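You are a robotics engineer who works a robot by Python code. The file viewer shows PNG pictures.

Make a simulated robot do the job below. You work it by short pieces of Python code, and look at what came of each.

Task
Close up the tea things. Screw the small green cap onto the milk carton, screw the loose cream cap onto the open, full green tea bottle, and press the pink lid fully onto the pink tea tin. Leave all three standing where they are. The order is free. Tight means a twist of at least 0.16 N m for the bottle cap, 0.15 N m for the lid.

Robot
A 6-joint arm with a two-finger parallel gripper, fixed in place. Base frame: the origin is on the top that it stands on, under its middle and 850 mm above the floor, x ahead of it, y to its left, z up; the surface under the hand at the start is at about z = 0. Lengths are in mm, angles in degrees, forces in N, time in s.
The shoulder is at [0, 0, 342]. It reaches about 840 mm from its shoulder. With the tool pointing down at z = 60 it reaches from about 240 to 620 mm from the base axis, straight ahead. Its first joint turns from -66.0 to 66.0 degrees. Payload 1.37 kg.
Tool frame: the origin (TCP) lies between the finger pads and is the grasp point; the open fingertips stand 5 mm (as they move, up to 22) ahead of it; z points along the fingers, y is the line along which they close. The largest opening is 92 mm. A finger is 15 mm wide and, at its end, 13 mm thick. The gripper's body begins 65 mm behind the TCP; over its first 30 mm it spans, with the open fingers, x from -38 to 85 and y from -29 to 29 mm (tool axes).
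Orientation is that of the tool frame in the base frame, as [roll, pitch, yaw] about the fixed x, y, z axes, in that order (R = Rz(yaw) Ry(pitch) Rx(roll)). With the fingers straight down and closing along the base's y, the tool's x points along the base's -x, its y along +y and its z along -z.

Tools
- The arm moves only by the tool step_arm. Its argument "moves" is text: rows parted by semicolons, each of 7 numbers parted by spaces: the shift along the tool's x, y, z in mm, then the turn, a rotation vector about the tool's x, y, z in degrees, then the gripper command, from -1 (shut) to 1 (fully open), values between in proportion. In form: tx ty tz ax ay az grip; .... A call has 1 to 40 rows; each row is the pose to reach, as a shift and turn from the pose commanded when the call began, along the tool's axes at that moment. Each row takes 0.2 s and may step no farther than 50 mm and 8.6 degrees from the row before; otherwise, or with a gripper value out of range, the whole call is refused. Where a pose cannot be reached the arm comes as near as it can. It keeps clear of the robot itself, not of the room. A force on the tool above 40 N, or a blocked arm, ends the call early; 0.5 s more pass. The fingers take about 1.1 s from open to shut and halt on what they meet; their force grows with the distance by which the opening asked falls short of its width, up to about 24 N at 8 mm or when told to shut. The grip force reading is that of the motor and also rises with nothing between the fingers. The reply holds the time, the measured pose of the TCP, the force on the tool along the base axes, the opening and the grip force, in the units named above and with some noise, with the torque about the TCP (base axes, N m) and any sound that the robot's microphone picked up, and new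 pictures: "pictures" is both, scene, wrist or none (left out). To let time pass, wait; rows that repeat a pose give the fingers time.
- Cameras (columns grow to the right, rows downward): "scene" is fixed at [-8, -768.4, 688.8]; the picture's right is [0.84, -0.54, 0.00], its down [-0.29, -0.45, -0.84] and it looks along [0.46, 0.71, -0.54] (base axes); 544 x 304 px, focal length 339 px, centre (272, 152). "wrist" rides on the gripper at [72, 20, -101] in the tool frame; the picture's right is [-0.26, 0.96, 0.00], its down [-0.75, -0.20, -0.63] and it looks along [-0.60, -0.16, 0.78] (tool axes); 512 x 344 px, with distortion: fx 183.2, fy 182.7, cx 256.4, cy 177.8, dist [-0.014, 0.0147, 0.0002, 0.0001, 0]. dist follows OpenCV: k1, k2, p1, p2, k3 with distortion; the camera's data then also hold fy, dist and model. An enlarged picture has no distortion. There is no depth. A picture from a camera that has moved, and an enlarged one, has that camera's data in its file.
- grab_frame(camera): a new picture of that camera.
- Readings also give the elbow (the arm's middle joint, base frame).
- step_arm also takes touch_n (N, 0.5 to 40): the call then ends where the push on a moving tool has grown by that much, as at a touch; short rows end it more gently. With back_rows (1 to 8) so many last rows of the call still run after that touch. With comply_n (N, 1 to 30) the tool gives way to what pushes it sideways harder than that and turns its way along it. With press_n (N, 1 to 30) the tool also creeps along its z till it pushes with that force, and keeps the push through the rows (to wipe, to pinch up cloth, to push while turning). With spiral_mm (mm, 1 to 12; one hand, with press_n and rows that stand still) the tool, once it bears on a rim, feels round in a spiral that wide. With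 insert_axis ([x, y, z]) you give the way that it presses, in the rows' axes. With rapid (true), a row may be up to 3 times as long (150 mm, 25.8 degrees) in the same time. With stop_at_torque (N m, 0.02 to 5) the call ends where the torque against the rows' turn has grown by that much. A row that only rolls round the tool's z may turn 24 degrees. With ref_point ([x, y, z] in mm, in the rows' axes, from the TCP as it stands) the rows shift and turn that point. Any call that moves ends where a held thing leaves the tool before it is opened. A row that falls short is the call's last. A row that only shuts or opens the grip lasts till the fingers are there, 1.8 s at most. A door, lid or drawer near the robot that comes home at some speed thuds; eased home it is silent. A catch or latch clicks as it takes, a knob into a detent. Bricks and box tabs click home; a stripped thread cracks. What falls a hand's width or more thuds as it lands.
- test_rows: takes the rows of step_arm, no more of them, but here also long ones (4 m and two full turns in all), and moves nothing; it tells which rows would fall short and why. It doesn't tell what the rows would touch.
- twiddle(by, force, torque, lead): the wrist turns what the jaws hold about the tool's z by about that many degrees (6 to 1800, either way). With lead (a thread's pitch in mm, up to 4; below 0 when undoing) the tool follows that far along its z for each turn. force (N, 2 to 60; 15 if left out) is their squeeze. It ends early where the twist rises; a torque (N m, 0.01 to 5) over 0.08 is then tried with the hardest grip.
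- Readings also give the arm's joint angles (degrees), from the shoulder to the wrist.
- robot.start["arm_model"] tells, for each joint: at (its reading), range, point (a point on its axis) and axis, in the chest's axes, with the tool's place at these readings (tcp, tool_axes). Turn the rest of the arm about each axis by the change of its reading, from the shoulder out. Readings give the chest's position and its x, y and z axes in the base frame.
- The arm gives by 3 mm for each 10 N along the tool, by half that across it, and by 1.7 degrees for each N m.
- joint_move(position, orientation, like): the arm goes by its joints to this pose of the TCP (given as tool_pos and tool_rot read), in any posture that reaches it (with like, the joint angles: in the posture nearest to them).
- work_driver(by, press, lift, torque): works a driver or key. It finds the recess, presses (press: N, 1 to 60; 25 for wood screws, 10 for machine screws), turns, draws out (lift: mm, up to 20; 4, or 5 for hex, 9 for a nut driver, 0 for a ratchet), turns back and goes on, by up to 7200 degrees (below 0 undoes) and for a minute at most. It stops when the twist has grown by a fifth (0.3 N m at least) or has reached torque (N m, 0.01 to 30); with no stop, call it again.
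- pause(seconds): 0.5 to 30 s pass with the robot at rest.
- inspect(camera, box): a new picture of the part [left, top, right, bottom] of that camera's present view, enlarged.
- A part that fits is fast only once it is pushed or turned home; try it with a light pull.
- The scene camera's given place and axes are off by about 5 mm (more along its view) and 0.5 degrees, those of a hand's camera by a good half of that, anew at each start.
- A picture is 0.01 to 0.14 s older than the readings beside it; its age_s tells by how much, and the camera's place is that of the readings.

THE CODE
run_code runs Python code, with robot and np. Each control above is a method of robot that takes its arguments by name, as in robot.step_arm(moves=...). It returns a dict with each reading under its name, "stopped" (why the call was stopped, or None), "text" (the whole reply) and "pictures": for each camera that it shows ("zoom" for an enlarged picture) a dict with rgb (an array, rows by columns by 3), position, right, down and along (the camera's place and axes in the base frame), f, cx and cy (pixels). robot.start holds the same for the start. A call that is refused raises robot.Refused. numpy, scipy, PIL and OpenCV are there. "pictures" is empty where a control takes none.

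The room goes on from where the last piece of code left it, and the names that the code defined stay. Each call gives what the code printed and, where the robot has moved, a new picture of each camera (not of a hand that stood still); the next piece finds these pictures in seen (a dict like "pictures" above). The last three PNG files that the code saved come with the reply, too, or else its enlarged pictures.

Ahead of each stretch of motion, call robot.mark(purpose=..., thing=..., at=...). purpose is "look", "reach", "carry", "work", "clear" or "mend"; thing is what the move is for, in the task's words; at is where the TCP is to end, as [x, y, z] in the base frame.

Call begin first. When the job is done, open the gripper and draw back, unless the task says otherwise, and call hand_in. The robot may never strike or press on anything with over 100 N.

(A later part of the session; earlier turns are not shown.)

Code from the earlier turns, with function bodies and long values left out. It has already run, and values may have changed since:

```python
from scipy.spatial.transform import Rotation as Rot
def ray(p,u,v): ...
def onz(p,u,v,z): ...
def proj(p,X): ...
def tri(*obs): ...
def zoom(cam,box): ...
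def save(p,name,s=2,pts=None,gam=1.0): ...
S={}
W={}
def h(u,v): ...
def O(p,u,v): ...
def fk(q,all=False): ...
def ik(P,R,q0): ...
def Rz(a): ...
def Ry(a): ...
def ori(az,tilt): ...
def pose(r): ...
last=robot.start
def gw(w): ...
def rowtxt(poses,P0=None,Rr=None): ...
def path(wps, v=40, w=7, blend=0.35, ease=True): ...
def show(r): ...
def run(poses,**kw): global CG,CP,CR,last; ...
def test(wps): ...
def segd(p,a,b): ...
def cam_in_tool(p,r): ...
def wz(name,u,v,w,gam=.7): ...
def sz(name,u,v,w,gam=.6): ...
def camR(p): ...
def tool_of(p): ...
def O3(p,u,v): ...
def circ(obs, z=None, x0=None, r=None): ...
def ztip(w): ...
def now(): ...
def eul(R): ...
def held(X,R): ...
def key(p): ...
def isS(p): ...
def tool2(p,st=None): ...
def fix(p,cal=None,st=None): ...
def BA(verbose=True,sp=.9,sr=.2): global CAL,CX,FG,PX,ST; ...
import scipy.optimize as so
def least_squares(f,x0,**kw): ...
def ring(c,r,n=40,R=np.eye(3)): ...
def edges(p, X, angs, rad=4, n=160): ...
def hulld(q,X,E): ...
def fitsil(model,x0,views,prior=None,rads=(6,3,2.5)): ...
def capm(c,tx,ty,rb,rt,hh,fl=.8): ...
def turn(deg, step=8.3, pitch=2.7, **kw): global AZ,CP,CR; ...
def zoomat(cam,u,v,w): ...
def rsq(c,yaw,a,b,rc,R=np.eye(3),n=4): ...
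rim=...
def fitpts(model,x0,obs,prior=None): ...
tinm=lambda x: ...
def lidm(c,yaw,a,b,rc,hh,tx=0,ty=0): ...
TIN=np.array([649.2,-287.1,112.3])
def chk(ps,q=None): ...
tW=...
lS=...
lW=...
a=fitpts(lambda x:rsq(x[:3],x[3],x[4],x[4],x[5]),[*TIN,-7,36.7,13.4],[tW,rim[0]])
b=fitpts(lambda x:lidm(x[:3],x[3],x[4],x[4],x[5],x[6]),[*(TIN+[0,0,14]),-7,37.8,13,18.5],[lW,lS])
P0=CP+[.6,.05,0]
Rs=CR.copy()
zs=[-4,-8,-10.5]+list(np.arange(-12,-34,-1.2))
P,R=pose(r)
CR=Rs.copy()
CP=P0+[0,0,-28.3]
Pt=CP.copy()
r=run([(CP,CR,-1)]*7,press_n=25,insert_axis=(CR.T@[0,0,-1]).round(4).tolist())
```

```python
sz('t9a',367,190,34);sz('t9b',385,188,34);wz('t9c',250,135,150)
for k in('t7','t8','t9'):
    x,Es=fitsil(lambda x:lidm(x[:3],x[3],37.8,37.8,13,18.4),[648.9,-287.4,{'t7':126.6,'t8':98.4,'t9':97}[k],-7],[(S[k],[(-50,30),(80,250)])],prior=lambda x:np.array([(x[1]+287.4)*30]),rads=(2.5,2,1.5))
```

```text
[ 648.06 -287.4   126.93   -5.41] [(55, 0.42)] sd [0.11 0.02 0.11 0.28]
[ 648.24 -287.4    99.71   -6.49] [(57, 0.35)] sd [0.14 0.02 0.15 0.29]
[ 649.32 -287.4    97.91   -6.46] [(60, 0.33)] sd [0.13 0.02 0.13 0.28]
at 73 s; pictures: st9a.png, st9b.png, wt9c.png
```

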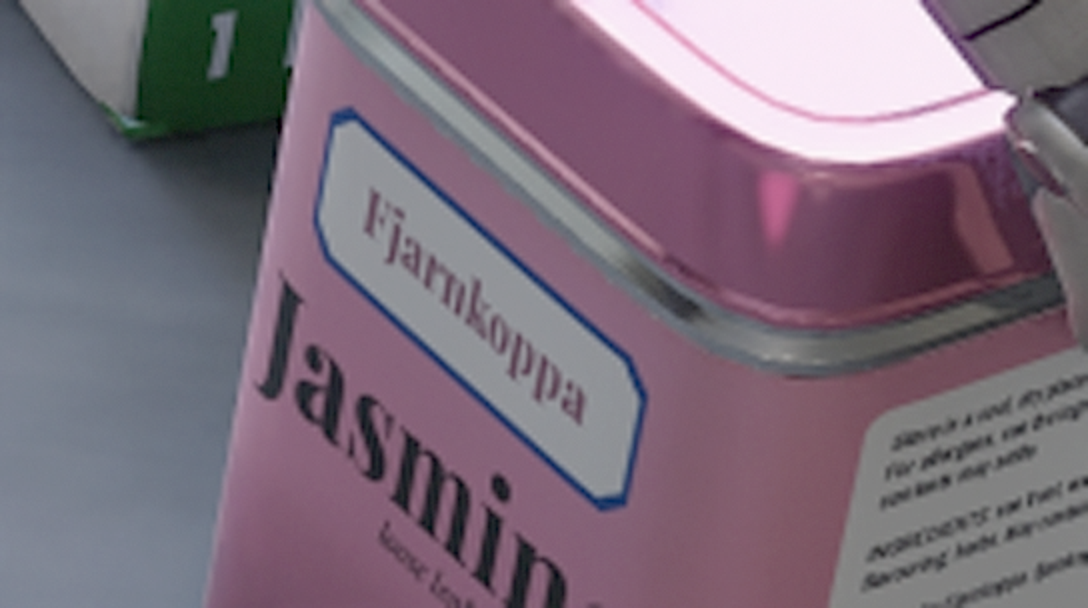

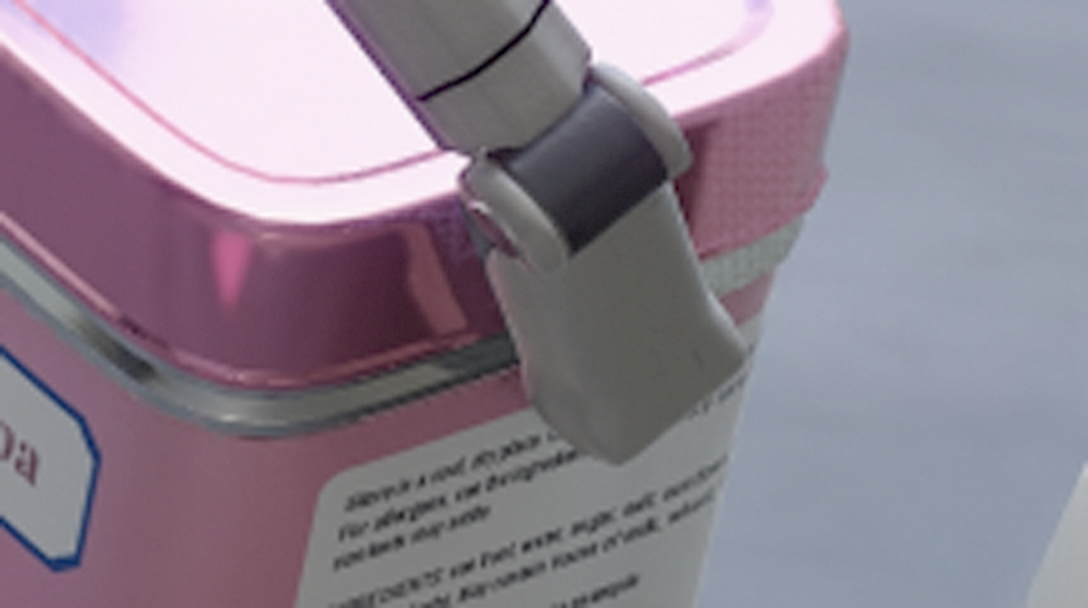

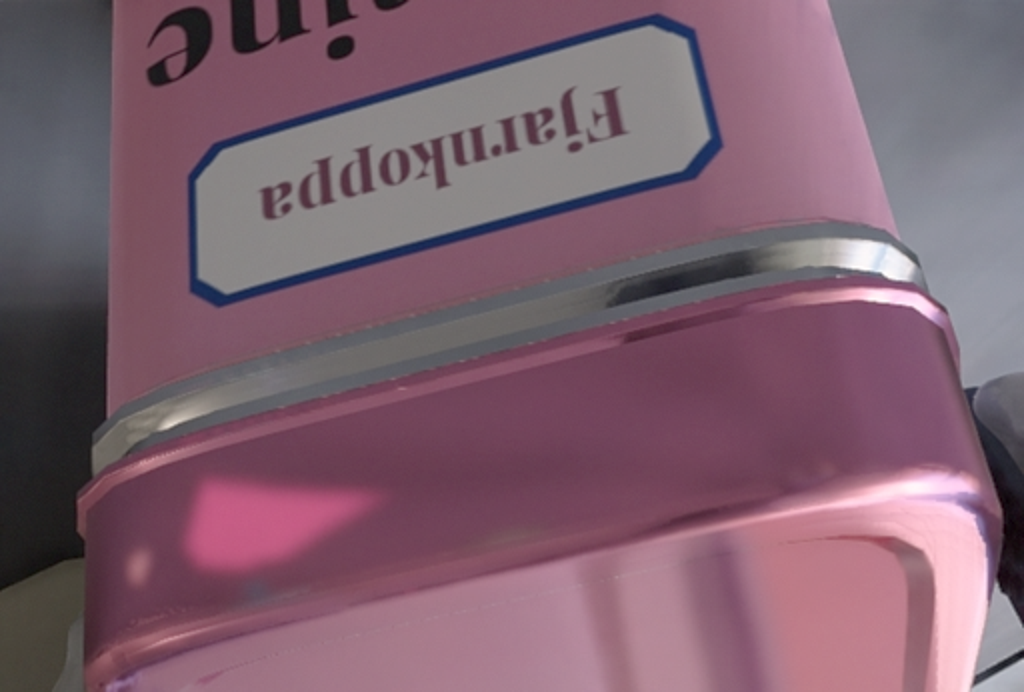

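```python
robot.mark(purpose='work',thing='light pull on the pink lid',at=[648,-286.6,105])
CP=np.array([Pt[0],Pt[1],93.]);P0=CP.copy()
r=run([(P0+[0,0,z],CR,-1) for z in(2,5,8,10)])
P,R=pose(r);sz('t10',375,192,90)
print('rise',P[2]-102.1)
```

```text
clock: 74.9
tool_pos: [647.2, -286.9, 103.0]
tool_rot: [179.9, 28.1, 172.8]
force: [0.5, -0.1, -1.6]
moment: [-0.01, 0.02, -0.03]
grip_width: 81.5
gripper_force: 23.3
joint angles: [26.3, 79.2, 0.0, 38.8, 15.2, 36.3, -29.4]
elbow: [320.8, -159.9, 380.2]
joints allow a turn about the tool's z of: [200.0, -140.0]
chest position: [-1.2, 0.2, 342.8]
chest axes: [[1.0, 0.0, 0.0], [0.0, 1.0, 0.0], [0.0, 0.0, 1.0]]
rise 0.9000000000000057
at 75 s; pictures: scene, wrist, st10.png
```

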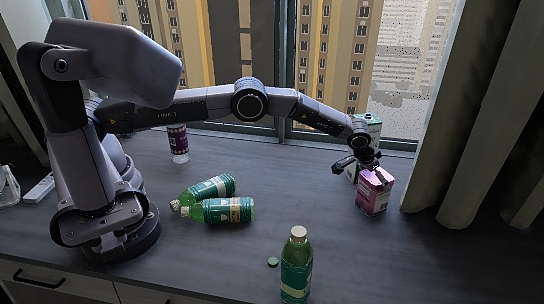

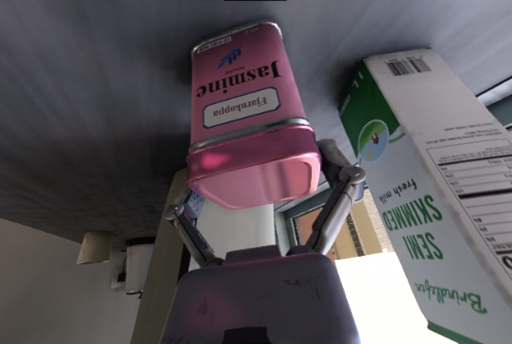

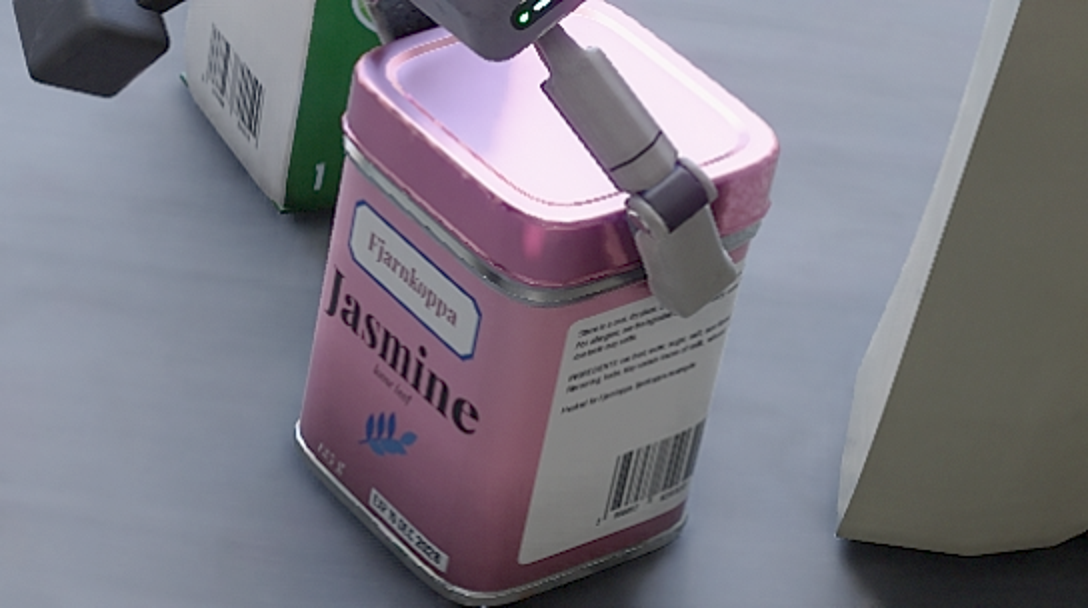

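```python
HB=np.array([6.5,0,21.]);Pp=held([646.5,-287.2,116.3],CR);Rs=CR.copy();P0=CP+[0.5,0,-1.6]
robot.mark(purpose='work',thing='press the pink lid fully home from above',at=Pp.round(1).tolist())
g=gw(30)
ps=[(P0,Rs,-1),(P0,Rs,1),(P0,Rs,1),(P0+[0,0,1],Rs,1),(P0+[0,0,10],Rs,1),(Pp+[0,0,-6],Rs,1),(Pp+[0,0,6],Rs,1),(Pp+[0,0,9],Rs,g),(Pp+[0,0,9],Rs,g),(Pp+[0,0,8],Rs,g),(Pp+[0,0,5],Rs,g)]
r=run(ps);sz('t11',375,180,80)
if not r['stopped']:
    r=run([(Pp+[0,0,z],Rs,g) for z in np.arange(3.5,-6,-1.5)],touch_n=3)
    Pk=pose(r)[0];CR=Rs.copy();CP=np.array([Pp[0],Pp[1],Pk[2]])
    if r['stopped']:
        r=run([(CP,CR,g)]*6,press_n=28,insert_axis=(CR.T@[0,0,-1]).round(4).tolist())
sz('t12',375,180,80);wz('t12',245,90,200)
```

```text
clock: 77.9
tool_pos: [642.9, -286.4, 144.0]
tool_rot: [-179.9, 28.2, 172.9]
force: [0.3, 0.0, 0.1]
moment: [0.03, 0.0, -0.02]
grip_width: 30.1
gripper_force: 0.1
joint angles: [26.5, 73.5, 0.0, 43.3, 15.0, 37.3, -29.3]
elbow: [314.6, -155.4, 415.1]
joints allow a turn about the tool's z of: [200.0, -140.0]
chest position: [-1.2, 0.2, 342.8]
chest axes: [[1.0, 0.0, 0.0], [0.0, 1.0, 0.0], [0.0, 0.0, 1.0]]
clock: 79.6
tool_pos: [642.7, -286.4, 139.2]
tool_rot: [-179.9, 28.2, 172.9]
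force: [-0.8, 0.6, 0.0]
moment: [-0.01, -0.02, -0.01]
grip_width: 30.1
gripper_force: 0.0
joint angles: [26.5, 74.0, 0.0, 43.2, 15.1, 36.9, -29.4]
elbow: [314.6, -157.6, 411.8]
joints allow a turn about the tool's z of: [200.0, -140.0]
chest position: [-1.2, 0.2, 342.8]
chest axes: [[1.0, 0.0, 0.0], [0.0, 1.0, 0.0], [0.0, 0.0, 1.0]]
stopped in row 6: the force on the tool changed by as much as was asked; the commanded pose now lies on the row's line, as far along as the tool got
clock: 81.1
tool_pos: [644.7, -287.8, 136.6]
tool_rot: [179.8, 29.0, 172.9]
force: [-8.7, 4.6, 28.3]
mean force: [-6.35, 3.26, 20.44]
moment: [0.27, 0.06, 0.07]
grip_width: 32.9
gripper_force: 5.7
joint angles: [26.6, 74.1, 0.0, 43.6, 16.3, 35.9, -30.5]
elbow: [314.6, -157.6, 411.8]
joints allow a turn about the tool's z of: [200.0, -140.0]
chest position: [-1.3, 0.2, 342.8]
chest axes: [[1.0, 0.0, 0.0005], [0.0, 1.0, -0.0002], [-0.0005, 0.0002, 1.0]]
at 81 s; pictures: scene, wrist, st11.png, st12.png, wt12.png
```

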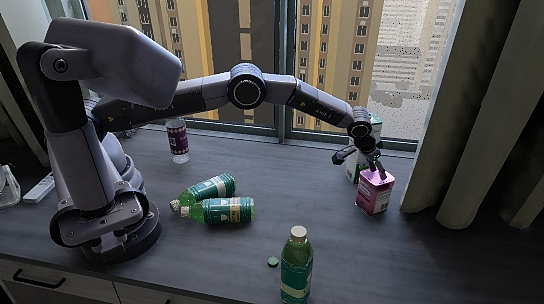

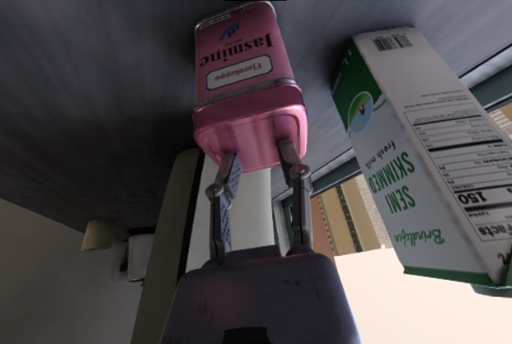

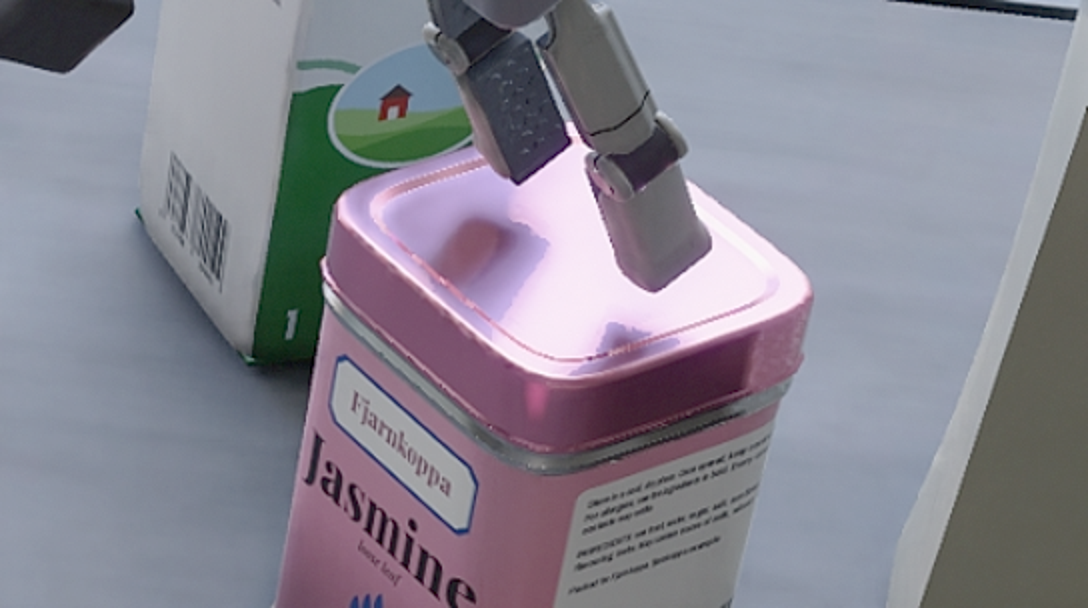

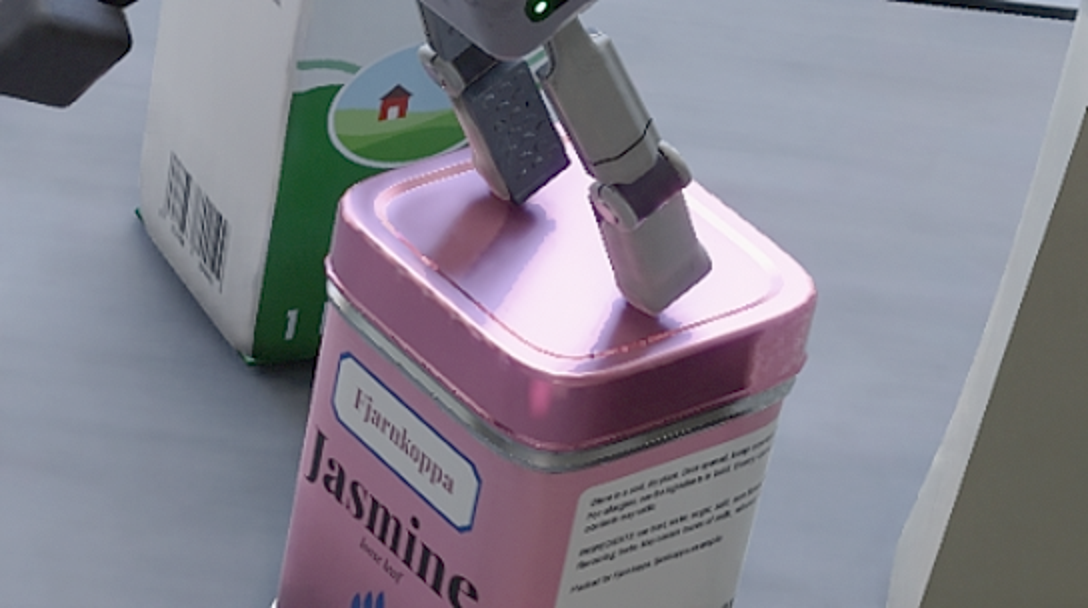

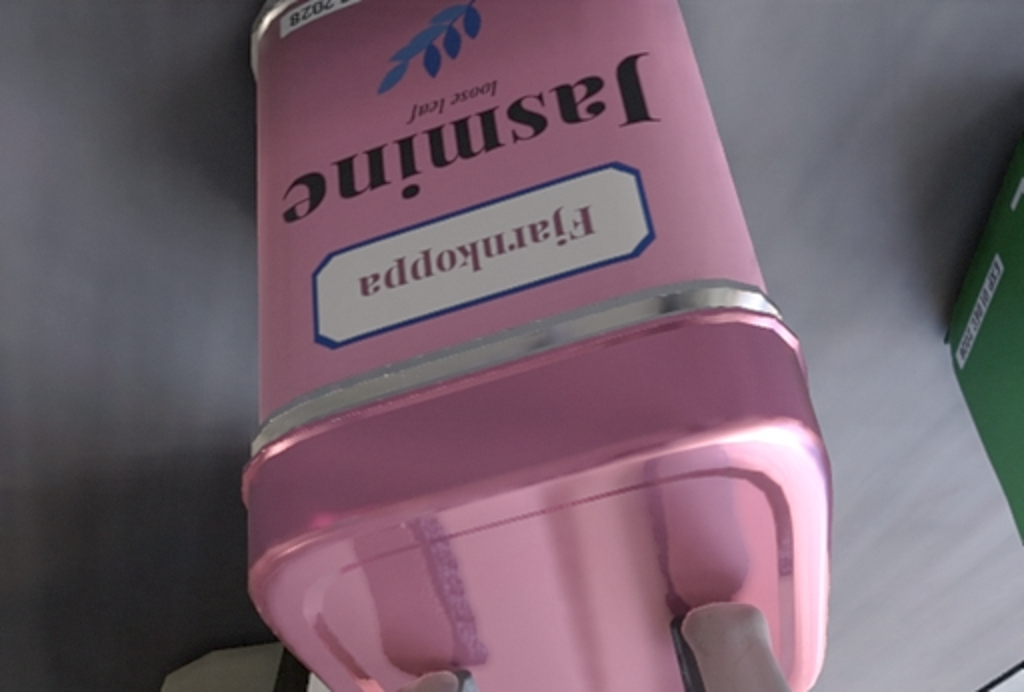

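```python
def gcapm(c,tx=0,ty=0,rb=13.4,rt=12.4,hh=11.3):
    R=Rot.from_rotvec([tx,ty,0],degrees=True).as_matrix();c=np.array(c)
    return np.concatenate([ring(c+R[:,2]*z,r,90,R) for z,r in[(0,rb),(1.0,rb),(hh-2.6,rt),(hh-1.0,rt-.5),(hh-.3,rt-1.1),(hh,rt-1.9)]])
x,Es=fitsil(lambda x:gcapm([x[0],x[1],0],0,0,*x[2:]),[290.3,-303.5,13.5,12.6,11.3],[(S['g4'],[(0,360)])],rads=(5,3,2))
for k in('g2','g3'): fitsil(lambda x:gcapm([x[0],x[1],0],0,0,*x[2:]),[289.7,-303,13.4,12.6,11.3],[(W[k],[(0,360)])],rads=(8,4,2))
fitpts(lambda x:gcapm([x[0],x[1],-1.3],0,0,*x[2:]),[290,-303,13.4,12.6,11.3],[(W['g5'],[(480,165),(300,187),(700,191),(810,240),(825,280),(236,250),(215,370),(240,445),(380,494),(540,505),(700,486),(775,448),(803,385)])])
TL=43;GC=np.array([290.0,-303.4,0]);CN=np.array([721.8,-160.5,231.1])
Rg=ori(-125,TL);corner=np.array([7.5,0,21.5]);lean=Rz(-125)[:,0]
Pg=GC+[0,0,2.0]-0.5*lean-Rg@corner;HB=Rg.T@(GC-Pg);print(Pg,HB)
CR=Rs.copy();CP=np.array([Pp[0],Pp[1],Pk[2]-21])
w1=[(np.array([Pp[0]-6,Pp[1]+2,175]),Rs,gw(34)),(np.array([470,-290,190]),ori(-70,30),gw(44)),(Pg+[20,0,90],ori(-118,41),gw(46)),(Pg+[0,0,35],Rg,gw(46))]
ps=path(w1,v=30,w=7.5);q=chk(ps);test(ps)
R2=ori(23,TL)
w2=[(Pg+[0,0,50],Rg,-1),(np.array([480,-230,270]),ori(-95,TL),-1),(np.array([660,-175,330]),ori(-35,TL),-1),(held(CN+[-8,0,48],ori(12,TL)),ori(12,TL),-1),(held(CN+[0,0,14],R2),R2,-1)]
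sv=CP,CR;CP,CR=Pg,Rg;ps2=path(w2,v=32,w=7);CP,CR=sv;print();chk(ps2,q)
test(w1+[(Pg,Rg,0)]+w2+[(held(CN+[0,0,-8],ori(a,TL)),ori(a,TL),-1) for a in(23,10,0,-12,-24,-36,-49,-12,24)])
```

```text
[ 290.35 -303.48   13.6    11.64   12.24] [(145, 0.3)] sd [0.04 0.05 0.04 0.06 0.12]
[ 290.08 -302.36   13.31   13.1    10.94] [(142, 0.32)] sd [0.02 0.05 0.04 0.04 0.11]
[ 289.01 -303.39   13.41   11.89   12.28] [(146, 0.24)] sd [0.02 0.03 0.02 0.07 0.27]
[ 287.74 -303.27   13.69   13.34   11.05] [0.69]
[ 295.55096491 -295.47240053   22.83909229] [8.49831987e+00 8.20172963e-15 2.33037066e+01]
[ 641. -286.  130.] cam [ 521. -249.  188.] [ 26.6  73.9  45.7  16.8  34.1 -31.2] 0.0
[ 639. -285.  152.] cam [ 519. -248.  210.] [ 26.7  71.   47.7  16.4  34.9 -30.9] 0.0
[ 631. -285.  173.] cam [ 512. -245.  231.] [ 26.7  67.   52.2  15.6  34.  -29.1] 0.0
[ 613. -285.  177.] cam [ 500. -230.  235.] [ 26.4  62.8  61.1  10.9  27.8 -18.9] 0.0
[ 594. -286.  179.] cam [ 488. -217.  237.] [26.1 59.5 68.6  3.5 22.8 -5.9] 0.0
[ 574. -287.  181.] cam [ 479. -205.  238.] [25.8 56.7 74.8 -7.2 19.4 10.8] 0.0
[ 555. -287.  182.] cam [ 471. -194.  240.] [ 25.5  54.3  80.  -20.4  17.9  30.1] 0.0
[ 536. -288.  184.] cam [ 464. -184.  241.] [ 25.1  52.3  84.4 -33.3  18.   49.4] 0.0
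[ 517. -288.  186.] cam [ 458. -176.  243.] [ 24.8  50.6  88.2 -43.5  19.6  66.1] 0.0
[ 497. -289.  186.] cam [ 453. -170.  243.] [ 24.6  49.2  91.5 -50.6  21.7  79.8] 0.0
[ 477. -290.  184.] cam [ 448. -166.  240.] [ 24.6  48.3  94.5 -55.6  24.1  91.4] 0.0
[ 455. -291.  179.] cam [ 443. -164.  233.] [ 24.4  47.9  97.6 -61.2  26.8 103.7] 0.0
[ 433. -291.  171.] cam [ 437. -162.  221.] [ 24.1  48.1 100.5 -66.4  30.  115.7] 0.0
[ 411. -292.  160.] cam [ 430. -163.  207.] [ 24.   48.9 103.  -69.9  33.2 126.1] 0.0
[ 388. -293.  149.] cam [ 423. -166.  192.] [ 24.1  50.1 105.1 -71.7  36.2 135.1] 0.0
[ 365. -294.  137.] cam [ 416. -171.  176.] [ 24.5  51.5 106.7 -72.3  39.  142.9] 0.0
[ 342. -295.  126.] cam [ 408. -178.  161.] [ 25.   53.1 108.  -72.   41.5 149.8] 0.0
[ 320. -295.  113.] cam [ 400. -187.  145.] [ 25.8  55.2 108.6 -70.9  43.7 156. ] 0.0
[ 307. -295.   89.] cam [ 395. -192.  119.] [ 26.3  58.9 107.9 -71.4  44.6 161. ] 0.0
[ 300. -295.   69.] cam [ 392. -196.   96.] [ 26.6  62.3 106.5 -71.5  45.1 164.1] 0.0
[ 296. -295.   58.] cam [ 391. -198.   84.] [ 26.7  64.1 105.7 -71.4  45.4 165.7] 0.0
every row is in reach

[ 296. -295.   36.] cam [ 391. -198.   62.] [ 26.7  67.5 103.7 -72.8  44.9 167.7] 0.0
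[ 296. -295.   59.] cam [ 391. -198.   86.] [ 26.7  63.8 105.8 -71.3  45.4 165.5] 0.0
[ 308. -291.   86.] cam [ 399. -191.  112.] [ 25.4  60.  106.6 -69.2  46.3 161.6] 0.0
[ 329. -284.  108.] cam [ 414. -178.  135.] [ 23.2  57.2 105.9 -67.2  47.3 156.9] 0.0
[ 350. -276.  131.] cam [ 429. -165.  158.] [ 21.1  54.5 104.8 -65.1  48.5 152. ] 0.0
[ 371. -269.  153.] cam [ 443. -153.  180.] [ 19.2  52.1 103.2 -63.2  49.7 146.8] 0.0
[ 392. -261.  176.] cam [ 457. -142.  203.] [ 17.4  49.9 101.2 -61.3  51.  141.6] 0.0
[ 413. -254.  199.] cam [ 471. -131.  225.] [ 15.7  48.   98.7 -59.4  52.4 136.2] 0.0
[ 434. -246.  220.] cam [ 485. -120.  247.] [ 14.2  46.6  95.8 -57.8  53.7 130.8] 0.0
[ 455. -239.  239.] cam [ 498. -110.  266.] [ 12.8  45.7  92.5 -56.3  54.9 125.6] 0.0
[ 476. -232.  256.] cam [ 511. -101.  282.] [ 11.6  45.3  88.9 -55.1  55.8 120.6] 0.0
[ 497. -225.  270.] cam [517. -91. 296.] [ 10.6  44.6  87.  -55.7  54.1 115.3] 0.0
[ 518. -218.  281.] cam [522. -83. 308.] [  9.9  44.1  85.4 -56.3  51.4 109.7] 0.0
[ 539. -212.  290.] cam [526. -77. 316.] [  9.4  43.9  83.6 -56.6  48.2 103.9] 0.0
[ 560. -206.  297.] cam [531. -73. 323.] [  9.2  44.1  81.6 -56.4  44.7  97.7] 0.0
[ 581. -199.  304.] cam [536. -71. 330.] [  9.1  44.5  79.2 -55.1  41.2  90.6] 0.0
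[ 602. -193.  311.] cam [541. -71. 337.] [  9.2  45.1  76.4 -52.4  37.7  82.2] 0.0
[ 622. -187.  317.] cam [548. -73. 344.] [  9.5  46.   73.1 -48.   34.4  72.3] 0.0
[ 640. -181.  322.] cam [552. -77. 348.] [ 10.   47.   70.1 -42.1  31.2  61.1] 0.0
[ 654. -177.  324.] cam [555. -84. 350.] [ 10.8  48.   67.6 -34.3  28.1  48.2] 0.0
[ 666. -173.  323.] cam [556. -94. 350.] [ 11.8  49.   65.5 -24.1  25.5  33.1] 0.0
[ 674. -171.  321.] cam [ 555. -105.  347.] [ 12.9  50.   63.8 -11.6  23.7  15.6] 0.0
[ 681. -169.  317.] cam [ 555. -118.  343.] [14.2 51.3 62.1  2.4 23.6 -3.3] 0.0
[ 688. -167.  313.] cam [ 556. -132.  339.] [ 15.5  53.   59.3  15.1  25.9 -20.7] 0.0
[ 694. -165.  308.] cam [ 559. -146.  335.] [ 16.6  55.3  55.3  24.5  30.1 -34.7] 0.0
[ 701. -164.  304.] cam [ 565. -161.  331.] [ 17.7  58.3  49.8  30.5  35.8 -44.9] 0.0
[ 707. -163.  293.] cam [ 571. -177.  319.] [ 18.8  62.5  43.   34.5  42.1 -53.1] 0.0
[ 711. -164.  277.] cam [ 577. -190.  303.] [ 19.7  67.   36.4  36.5  47.3 -58.1] 0.0
[ 713. -164.  268.] cam [ 581. -196.  295.] [ 20.1  70.   31.4  37.   50.7 -59.9] 0.0
every row is in reach
at 81 s; pictures: scene, wrist
```

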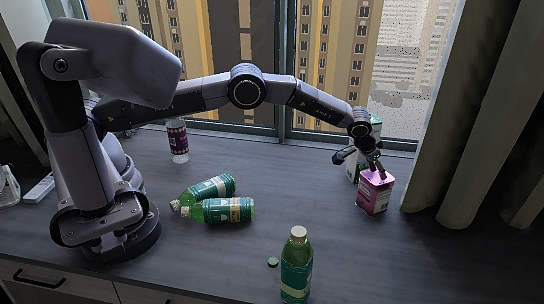

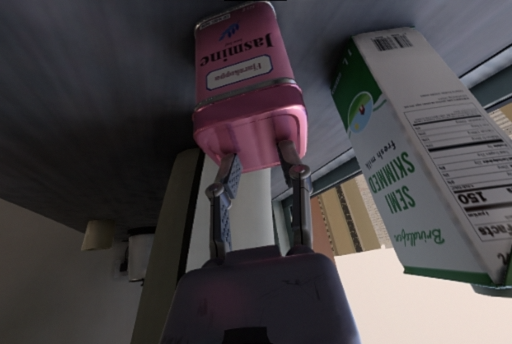

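```python
Rg=ori(-120,TL);lean=Rz(-120)[:,0];Pg=GC+[0,0,2.0]-0.5*lean-Rg@corner
w1=[(np.array([Pp[0]-6,Pp[1]+2,178]),Rs,gw(34)),(np.array([470,-290,190]),ori(-70,30),gw(46)),(Pg+[20,0,90],ori(-114,41),gw(46)),(Pg+[0,0,30],Rg,gw(46))]
ps=path(w1,v=30,w=7)
robot.mark(purpose='reach',thing='small green cap',at=Pg.round(1).tolist())
r=run(ps);print(CP,eul(CR),now()[0])
p=wz('g6',252,140,110);s=sz('g6',275,252,70);sz('t13',375,192,90)
x,Es=fitsil(lambda x:gcapm(x[:3],0,0,13.4,12.8,11.2),[290,-303.4,0],[(p,[(0,360)])],rads=(14,8,4,2));save(p,'wg6.png',pts=Es[0])
P,R=tool2(p);print('cap - tool',x-P)
```

```text
clock: 86.0
tool_pos: [295.3, -296.0, 59.7]
tool_rot: [-179.0, 43.2, 60.8]
force: [0.2, 0.4, 0.2]
moment: [0.01, 0.02, 0.02]
grip_width: 45.0
gripper_force: 0.1
joint angles: [26.6, 63.6, 0.0, 108.0, -77.2, 44.5, 166.9]
elbow: [298.7, -150.4, 472.6]
joints allow a turn about the tool's z of: [0.0, -340.0]
chest position: [-1.2, 0.2, 342.8]
chest axes: [[1.0, 0.0, 0.0], [0.0, 1.0, 0.0], [0.0, 0.0, 1.0]]
[ 294.83890599 -295.01876897   52.83909229] [180.  43.  60.] [ 293.41581952 -295.43549988   58.52200148]
[ 290.13 -301.26    0.39] [(69, 0.46)] sd [0.19 0.25 0.15]
cap - tool [ -3.28431457  -5.82413347 -58.12895764]
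at 86 s; pictures: scene, wrist, sg6.png, st13.png, wg6.png
```

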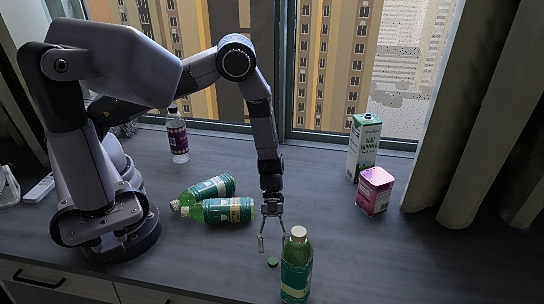

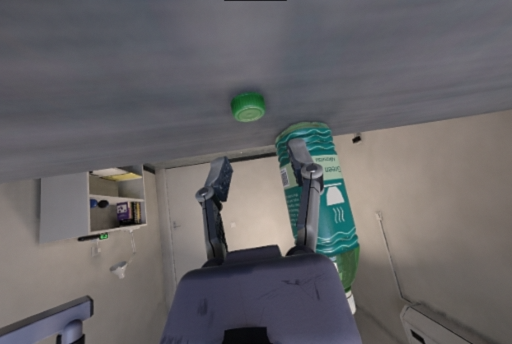

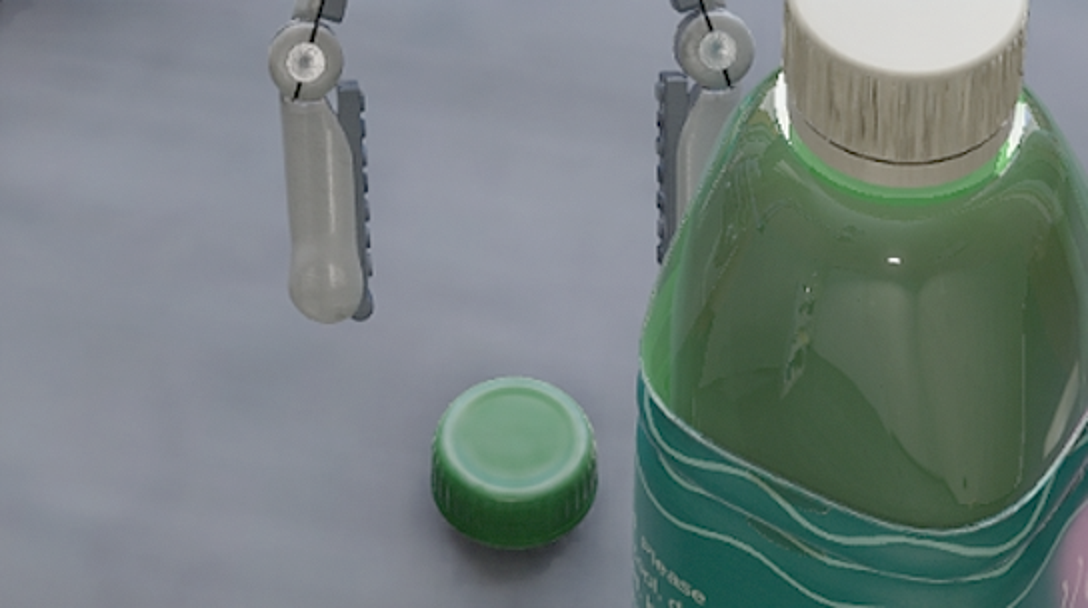

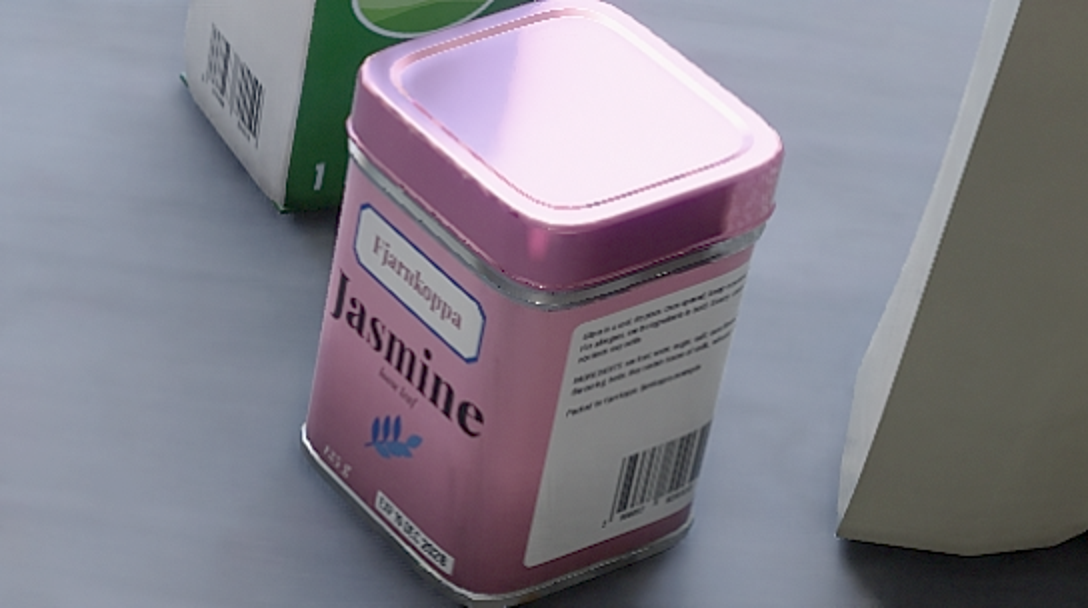

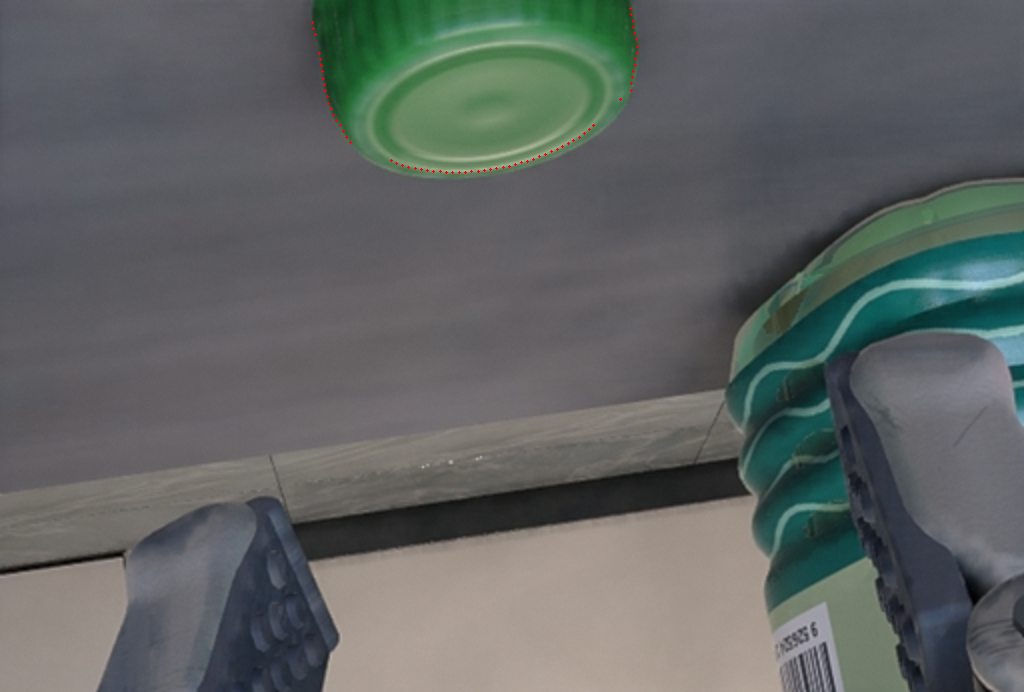

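```python
p=wz('g6',248,108,70);P,R=tool_of(p);print(eul(R))
x,Es=fitsil(lambda x:gcapm(x[:3],0,0,13.4,x[3],x[4]),[290,-302,0,12.8,11.5],[(p,[(0,360)])],rads=(14,8,4,2));save(p,'wg6.png',pts=Es[0])
print('cap - tool (wrist)',x[:3]-P)
q=fix(S['g6']);hs=[np.array([-8.4,sy*(22.5+9.7),ztip(45)-38.3]) for sy in(-1,1)];ob=np.array([h(304,62),h(716,48)])
Pm=(P+pose(last)[0])/2
s=so.least_squares(lambda d:np.r_[(proj(q,[Pm+d+R@t for t in hs])-ob).ravel()/.7,d/1.0],np.zeros(3));print('tool by scene',Pm+s.x,s.fun.round(1),'cap - tool (scene)',np.array([290.35,-303.48,0])-Pm-s.x)
```

```text
[-178.96   43.08   60.64]
[ 287.7  -304.33   -0.53   13.26    9.94] [(143, 0.37)] sd [0.14 0.18 0.16 0.03 0.04]
cap - tool (wrist) [ -5.71750737  -8.89586954 -59.04891571]
tool by scene [ 295.1786454  -295.40415517   60.23406719] [ 0.9 -0.9 -1.   1.2  0.8  0.3  1.1] cap - tool (scene) [ -4.8286454   -8.07584483 -60.23406719]
at 86 s; pictures: wg6.png
```

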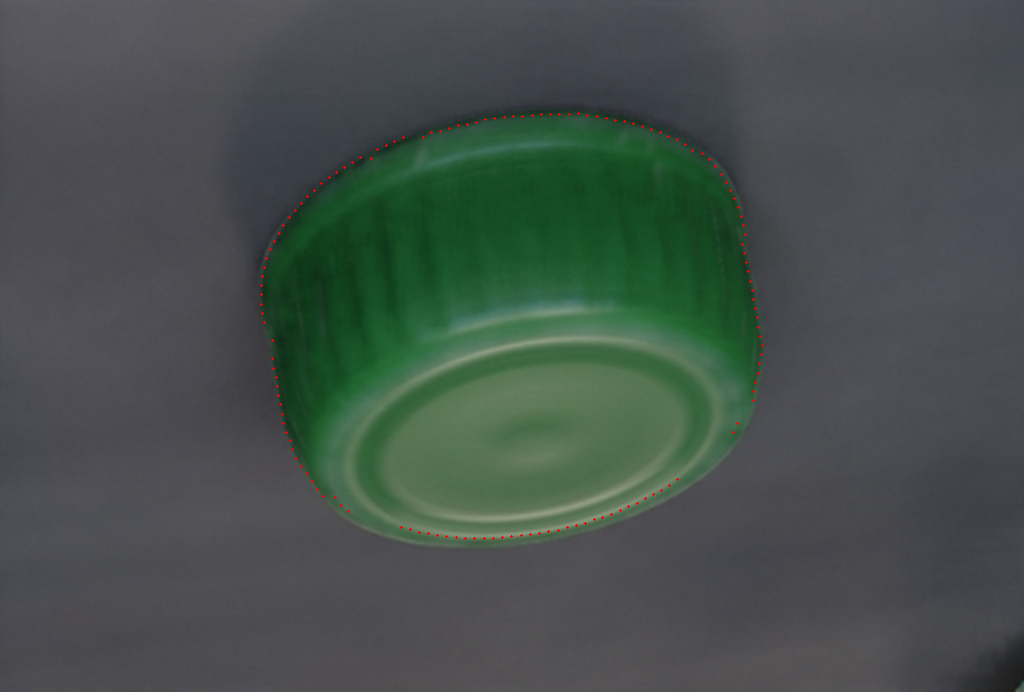

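```python
CP=GC+[5.2,8.4,59.6];g=gw(46)
r=run([(Pg+[0,0,z],Rg,g) for z in(31,20,10,4,1,0)])
P,R=pose(r);print(P-Pg,now()[0]-Pg)
if not r['stopped'] and abs(P[2]-Pg[2])<1.6 and abs(r['force'][2])<2.5:
    r=run([(CP,CR,-1)])
p=wz('g7',258,155,90);sz('g7',273,260,50);print(eul(tool_of(p)[1]))
```

```text
clock: 88.1
tool_pos: [293.5, -295.1, 21.2]
tool_rot: [-179.0, 43.2, 60.8]
force: [0.7, -0.6, 0.3]
moment: [-0.02, 0.0, 0.0]
grip_width: 45.0
gripper_force: 0.1
joint angles: [26.6, 69.3, 0.0, 104.8, -79.8, 43.9, 170.5]
elbow: [309.0, -153.5, 437.5]
joints allow a turn about the tool's z of: [0.0, -340.0]
chest position: [-1.2, 0.2, 342.8]
chest axes: [[1.0, 0.0, 0.0], [0.0, 1.0, 0.0], [0.0, 0.0, 1.0]]
[-1.33890599 -0.08123103 -1.63909229] [-1.34428869  0.22690865 -0.94986783]
[-178.79   43.05   60.83]
at 88 s; pictures: scene, wrist, wg7.png, sg7.png
```

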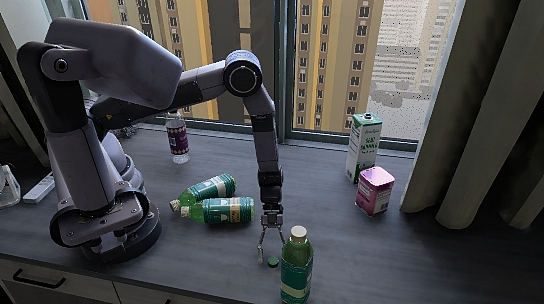

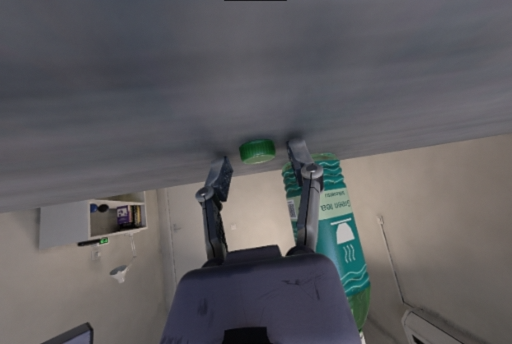

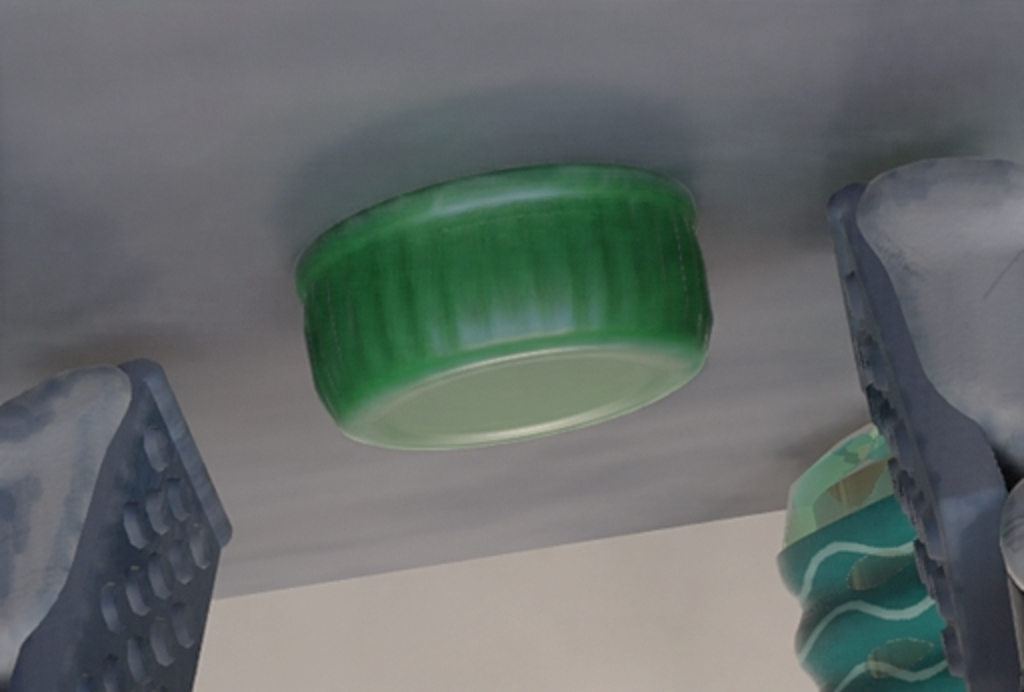

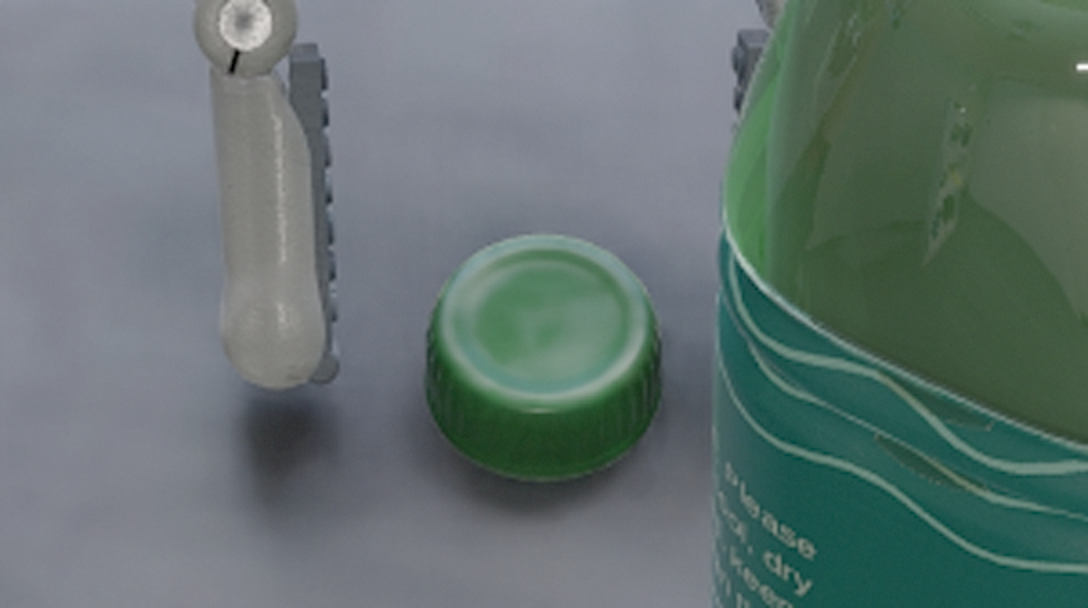

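```python
G7=[(296,275),(320,237),(400,196),(500,170),(580,164),(660,173),(695,200),(713,320),(700,370),(640,408),(540,438),(430,450),(350,437),(313,385)]
G6=[(261,290),(285,222),(380,148),(560,112),(680,135),(738,190),(763,350),(745,425),(660,495),(470,547),(350,520),(285,435)]
x6=fitpts(lambda x:gcapm(x[:3],0,0,13.55,x[3],x[4]),[290,-303,0,13.1,11],[(W['g6'],G6)]);print(x6[:3]-tool_of(W['g6'])[0])
x=fitpts(lambda x:gcapm(x[:3],0,0,13.55,x[3],x[4]),[290,-303,0,13.1,11],[(W['g7'],G7)]);gshape=(13.55,x[3],x[4])
P,R=tool_of(W['g7']);t=R.T@(x[:3]-P);d=P+R@corner-x[:3];print('cap in tool',t,'corner over table',d[2],'corner along lean',d@lean)
if d[2]>0.3 and abs(d@lean)<3 and abs(t[1])<2:
    r=run([(CP,CR,-1)]);wz('g8',258,155,90);sz('g8',273,260,50)
```

```text
[ 287.69 -304.42   -0.66   13.35   10.39] [0.98]
[ -5.72112426  -8.98658069 -59.18403075]
[ 288.51 -304.4    -0.34   13.36   10.79] [0.49]
cap in tool [ 7.26722592  0.83076971 23.61927509] corner over table 1.4024028228176593 corner along lean -1.6168051773053078
clock: 89.1
tool_pos: [293.6, -295.1, 21.2]
tool_rot: [-179.0, 43.2, 60.8]
force: [-0.6, -0.8, 0.7]
mean force: [-0.03, 0.13, 0.31]
moment: [0.0, 0.0, 0.04]
grip_width: 26.7
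gripper_force: 23.8
joint angles: [26.6, 69.3, 0.0, 104.8, -79.8, 43.9, 170.5]
elbow: [309.0, -153.5, 437.5]
joints allow a turn about the tool's z of: [0.0, -340.0]
chest position: [-1.2, 0.2, 342.8]
chest axes: [[1.0, 0.0, 0.0], [0.0, 1.0, 0.0], [0.0, 0.0, 1.0]]
at 89 s; pictures: scene, wrist, wg8.png, sg8.png
```

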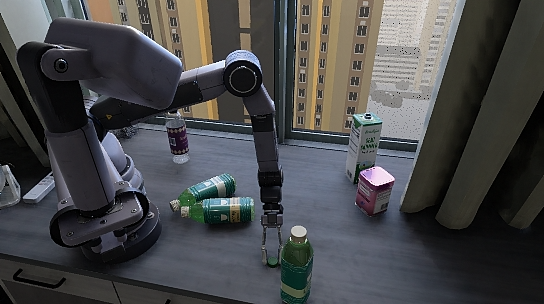

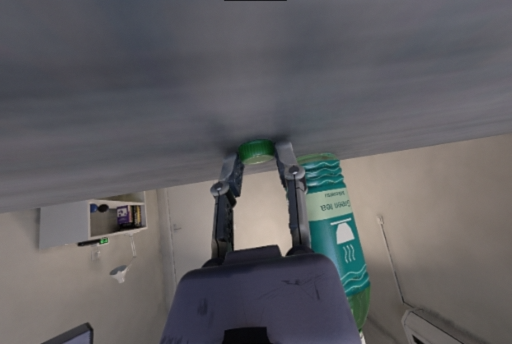

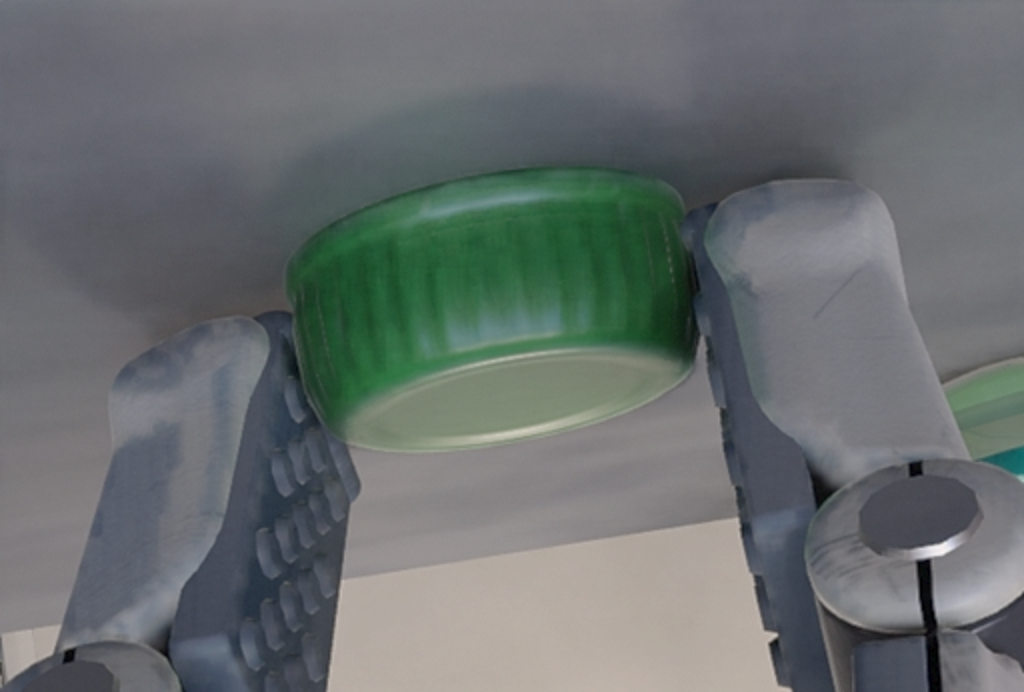

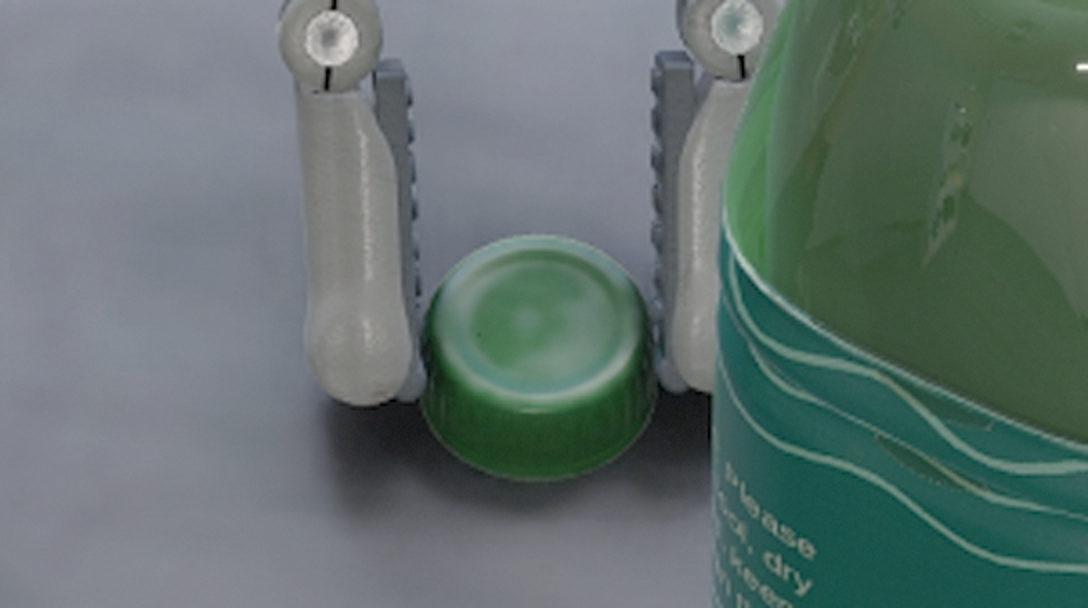

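```python
HB=np.array([7.3,0,23.5]);TL=43.1;R2=ori(22,TL)
robot.mark(purpose='carry',thing='small green cap onto the milk carton',at=held(CN+[0,0,-5],R2).round(1).tolist())
P0=CP.copy();pre=[(P0+[0,0,z],CR,-1) for z in(2,7)];CP=P0+[0,0,7]
w2=[(Pg+[4,0,60],ori(-117,TL),-1),(np.array([480,-235,245]),ori(-90,TL),-1),(np.array([650,-180,305]),ori(-35,TL),-1),(held(CN+[-6,0,38],ori(12,TL)),ori(12,TL),-1),(held(CN+[0,0,13],R2),R2,-1)]
ps=pre+path(w2,v=34,w=7.3);CP=P0;print(len(ps));test(ps)
r=run(ps);print(CP,eul(CR),now()[0])
p=wz('g9',258,155,90);wz('k9',254,135,100);sz('k9',367,112,44)
```

```text
28
every row is in reach
clock: 95.0
tool_pos: [712.9, -164.5, 260.9]
tool_rot: [179.8, 42.3, -158.0]
force: [-0.4, -0.9, 0.4]
moment: [-0.01, -0.02, 0.02]
grip_width: 26.7
gripper_force: 23.7
joint angles: [19.9, 71.2, 0.0, 30.1, 35.7, 50.8, -58.1]
elbow: [331.0, -120.9, 428.0]
joints allow a turn about the tool's z of: [230.0, -110.0]
chest position: [-1.2, 0.2, 342.8]
chest axes: [[1.0, 0.0, 0.0], [0.0, 1.0, 0.0], [0.0, 0.0, 1.0]]
[ 711.85433146 -164.51831092  266.24671205] [-180.    43.1 -158. ] [ 715.02393534 -165.47119948  260.49217419]
at 95 s; pictures: scene, wrist, wg9.png, wk9.png, sk9.png
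```

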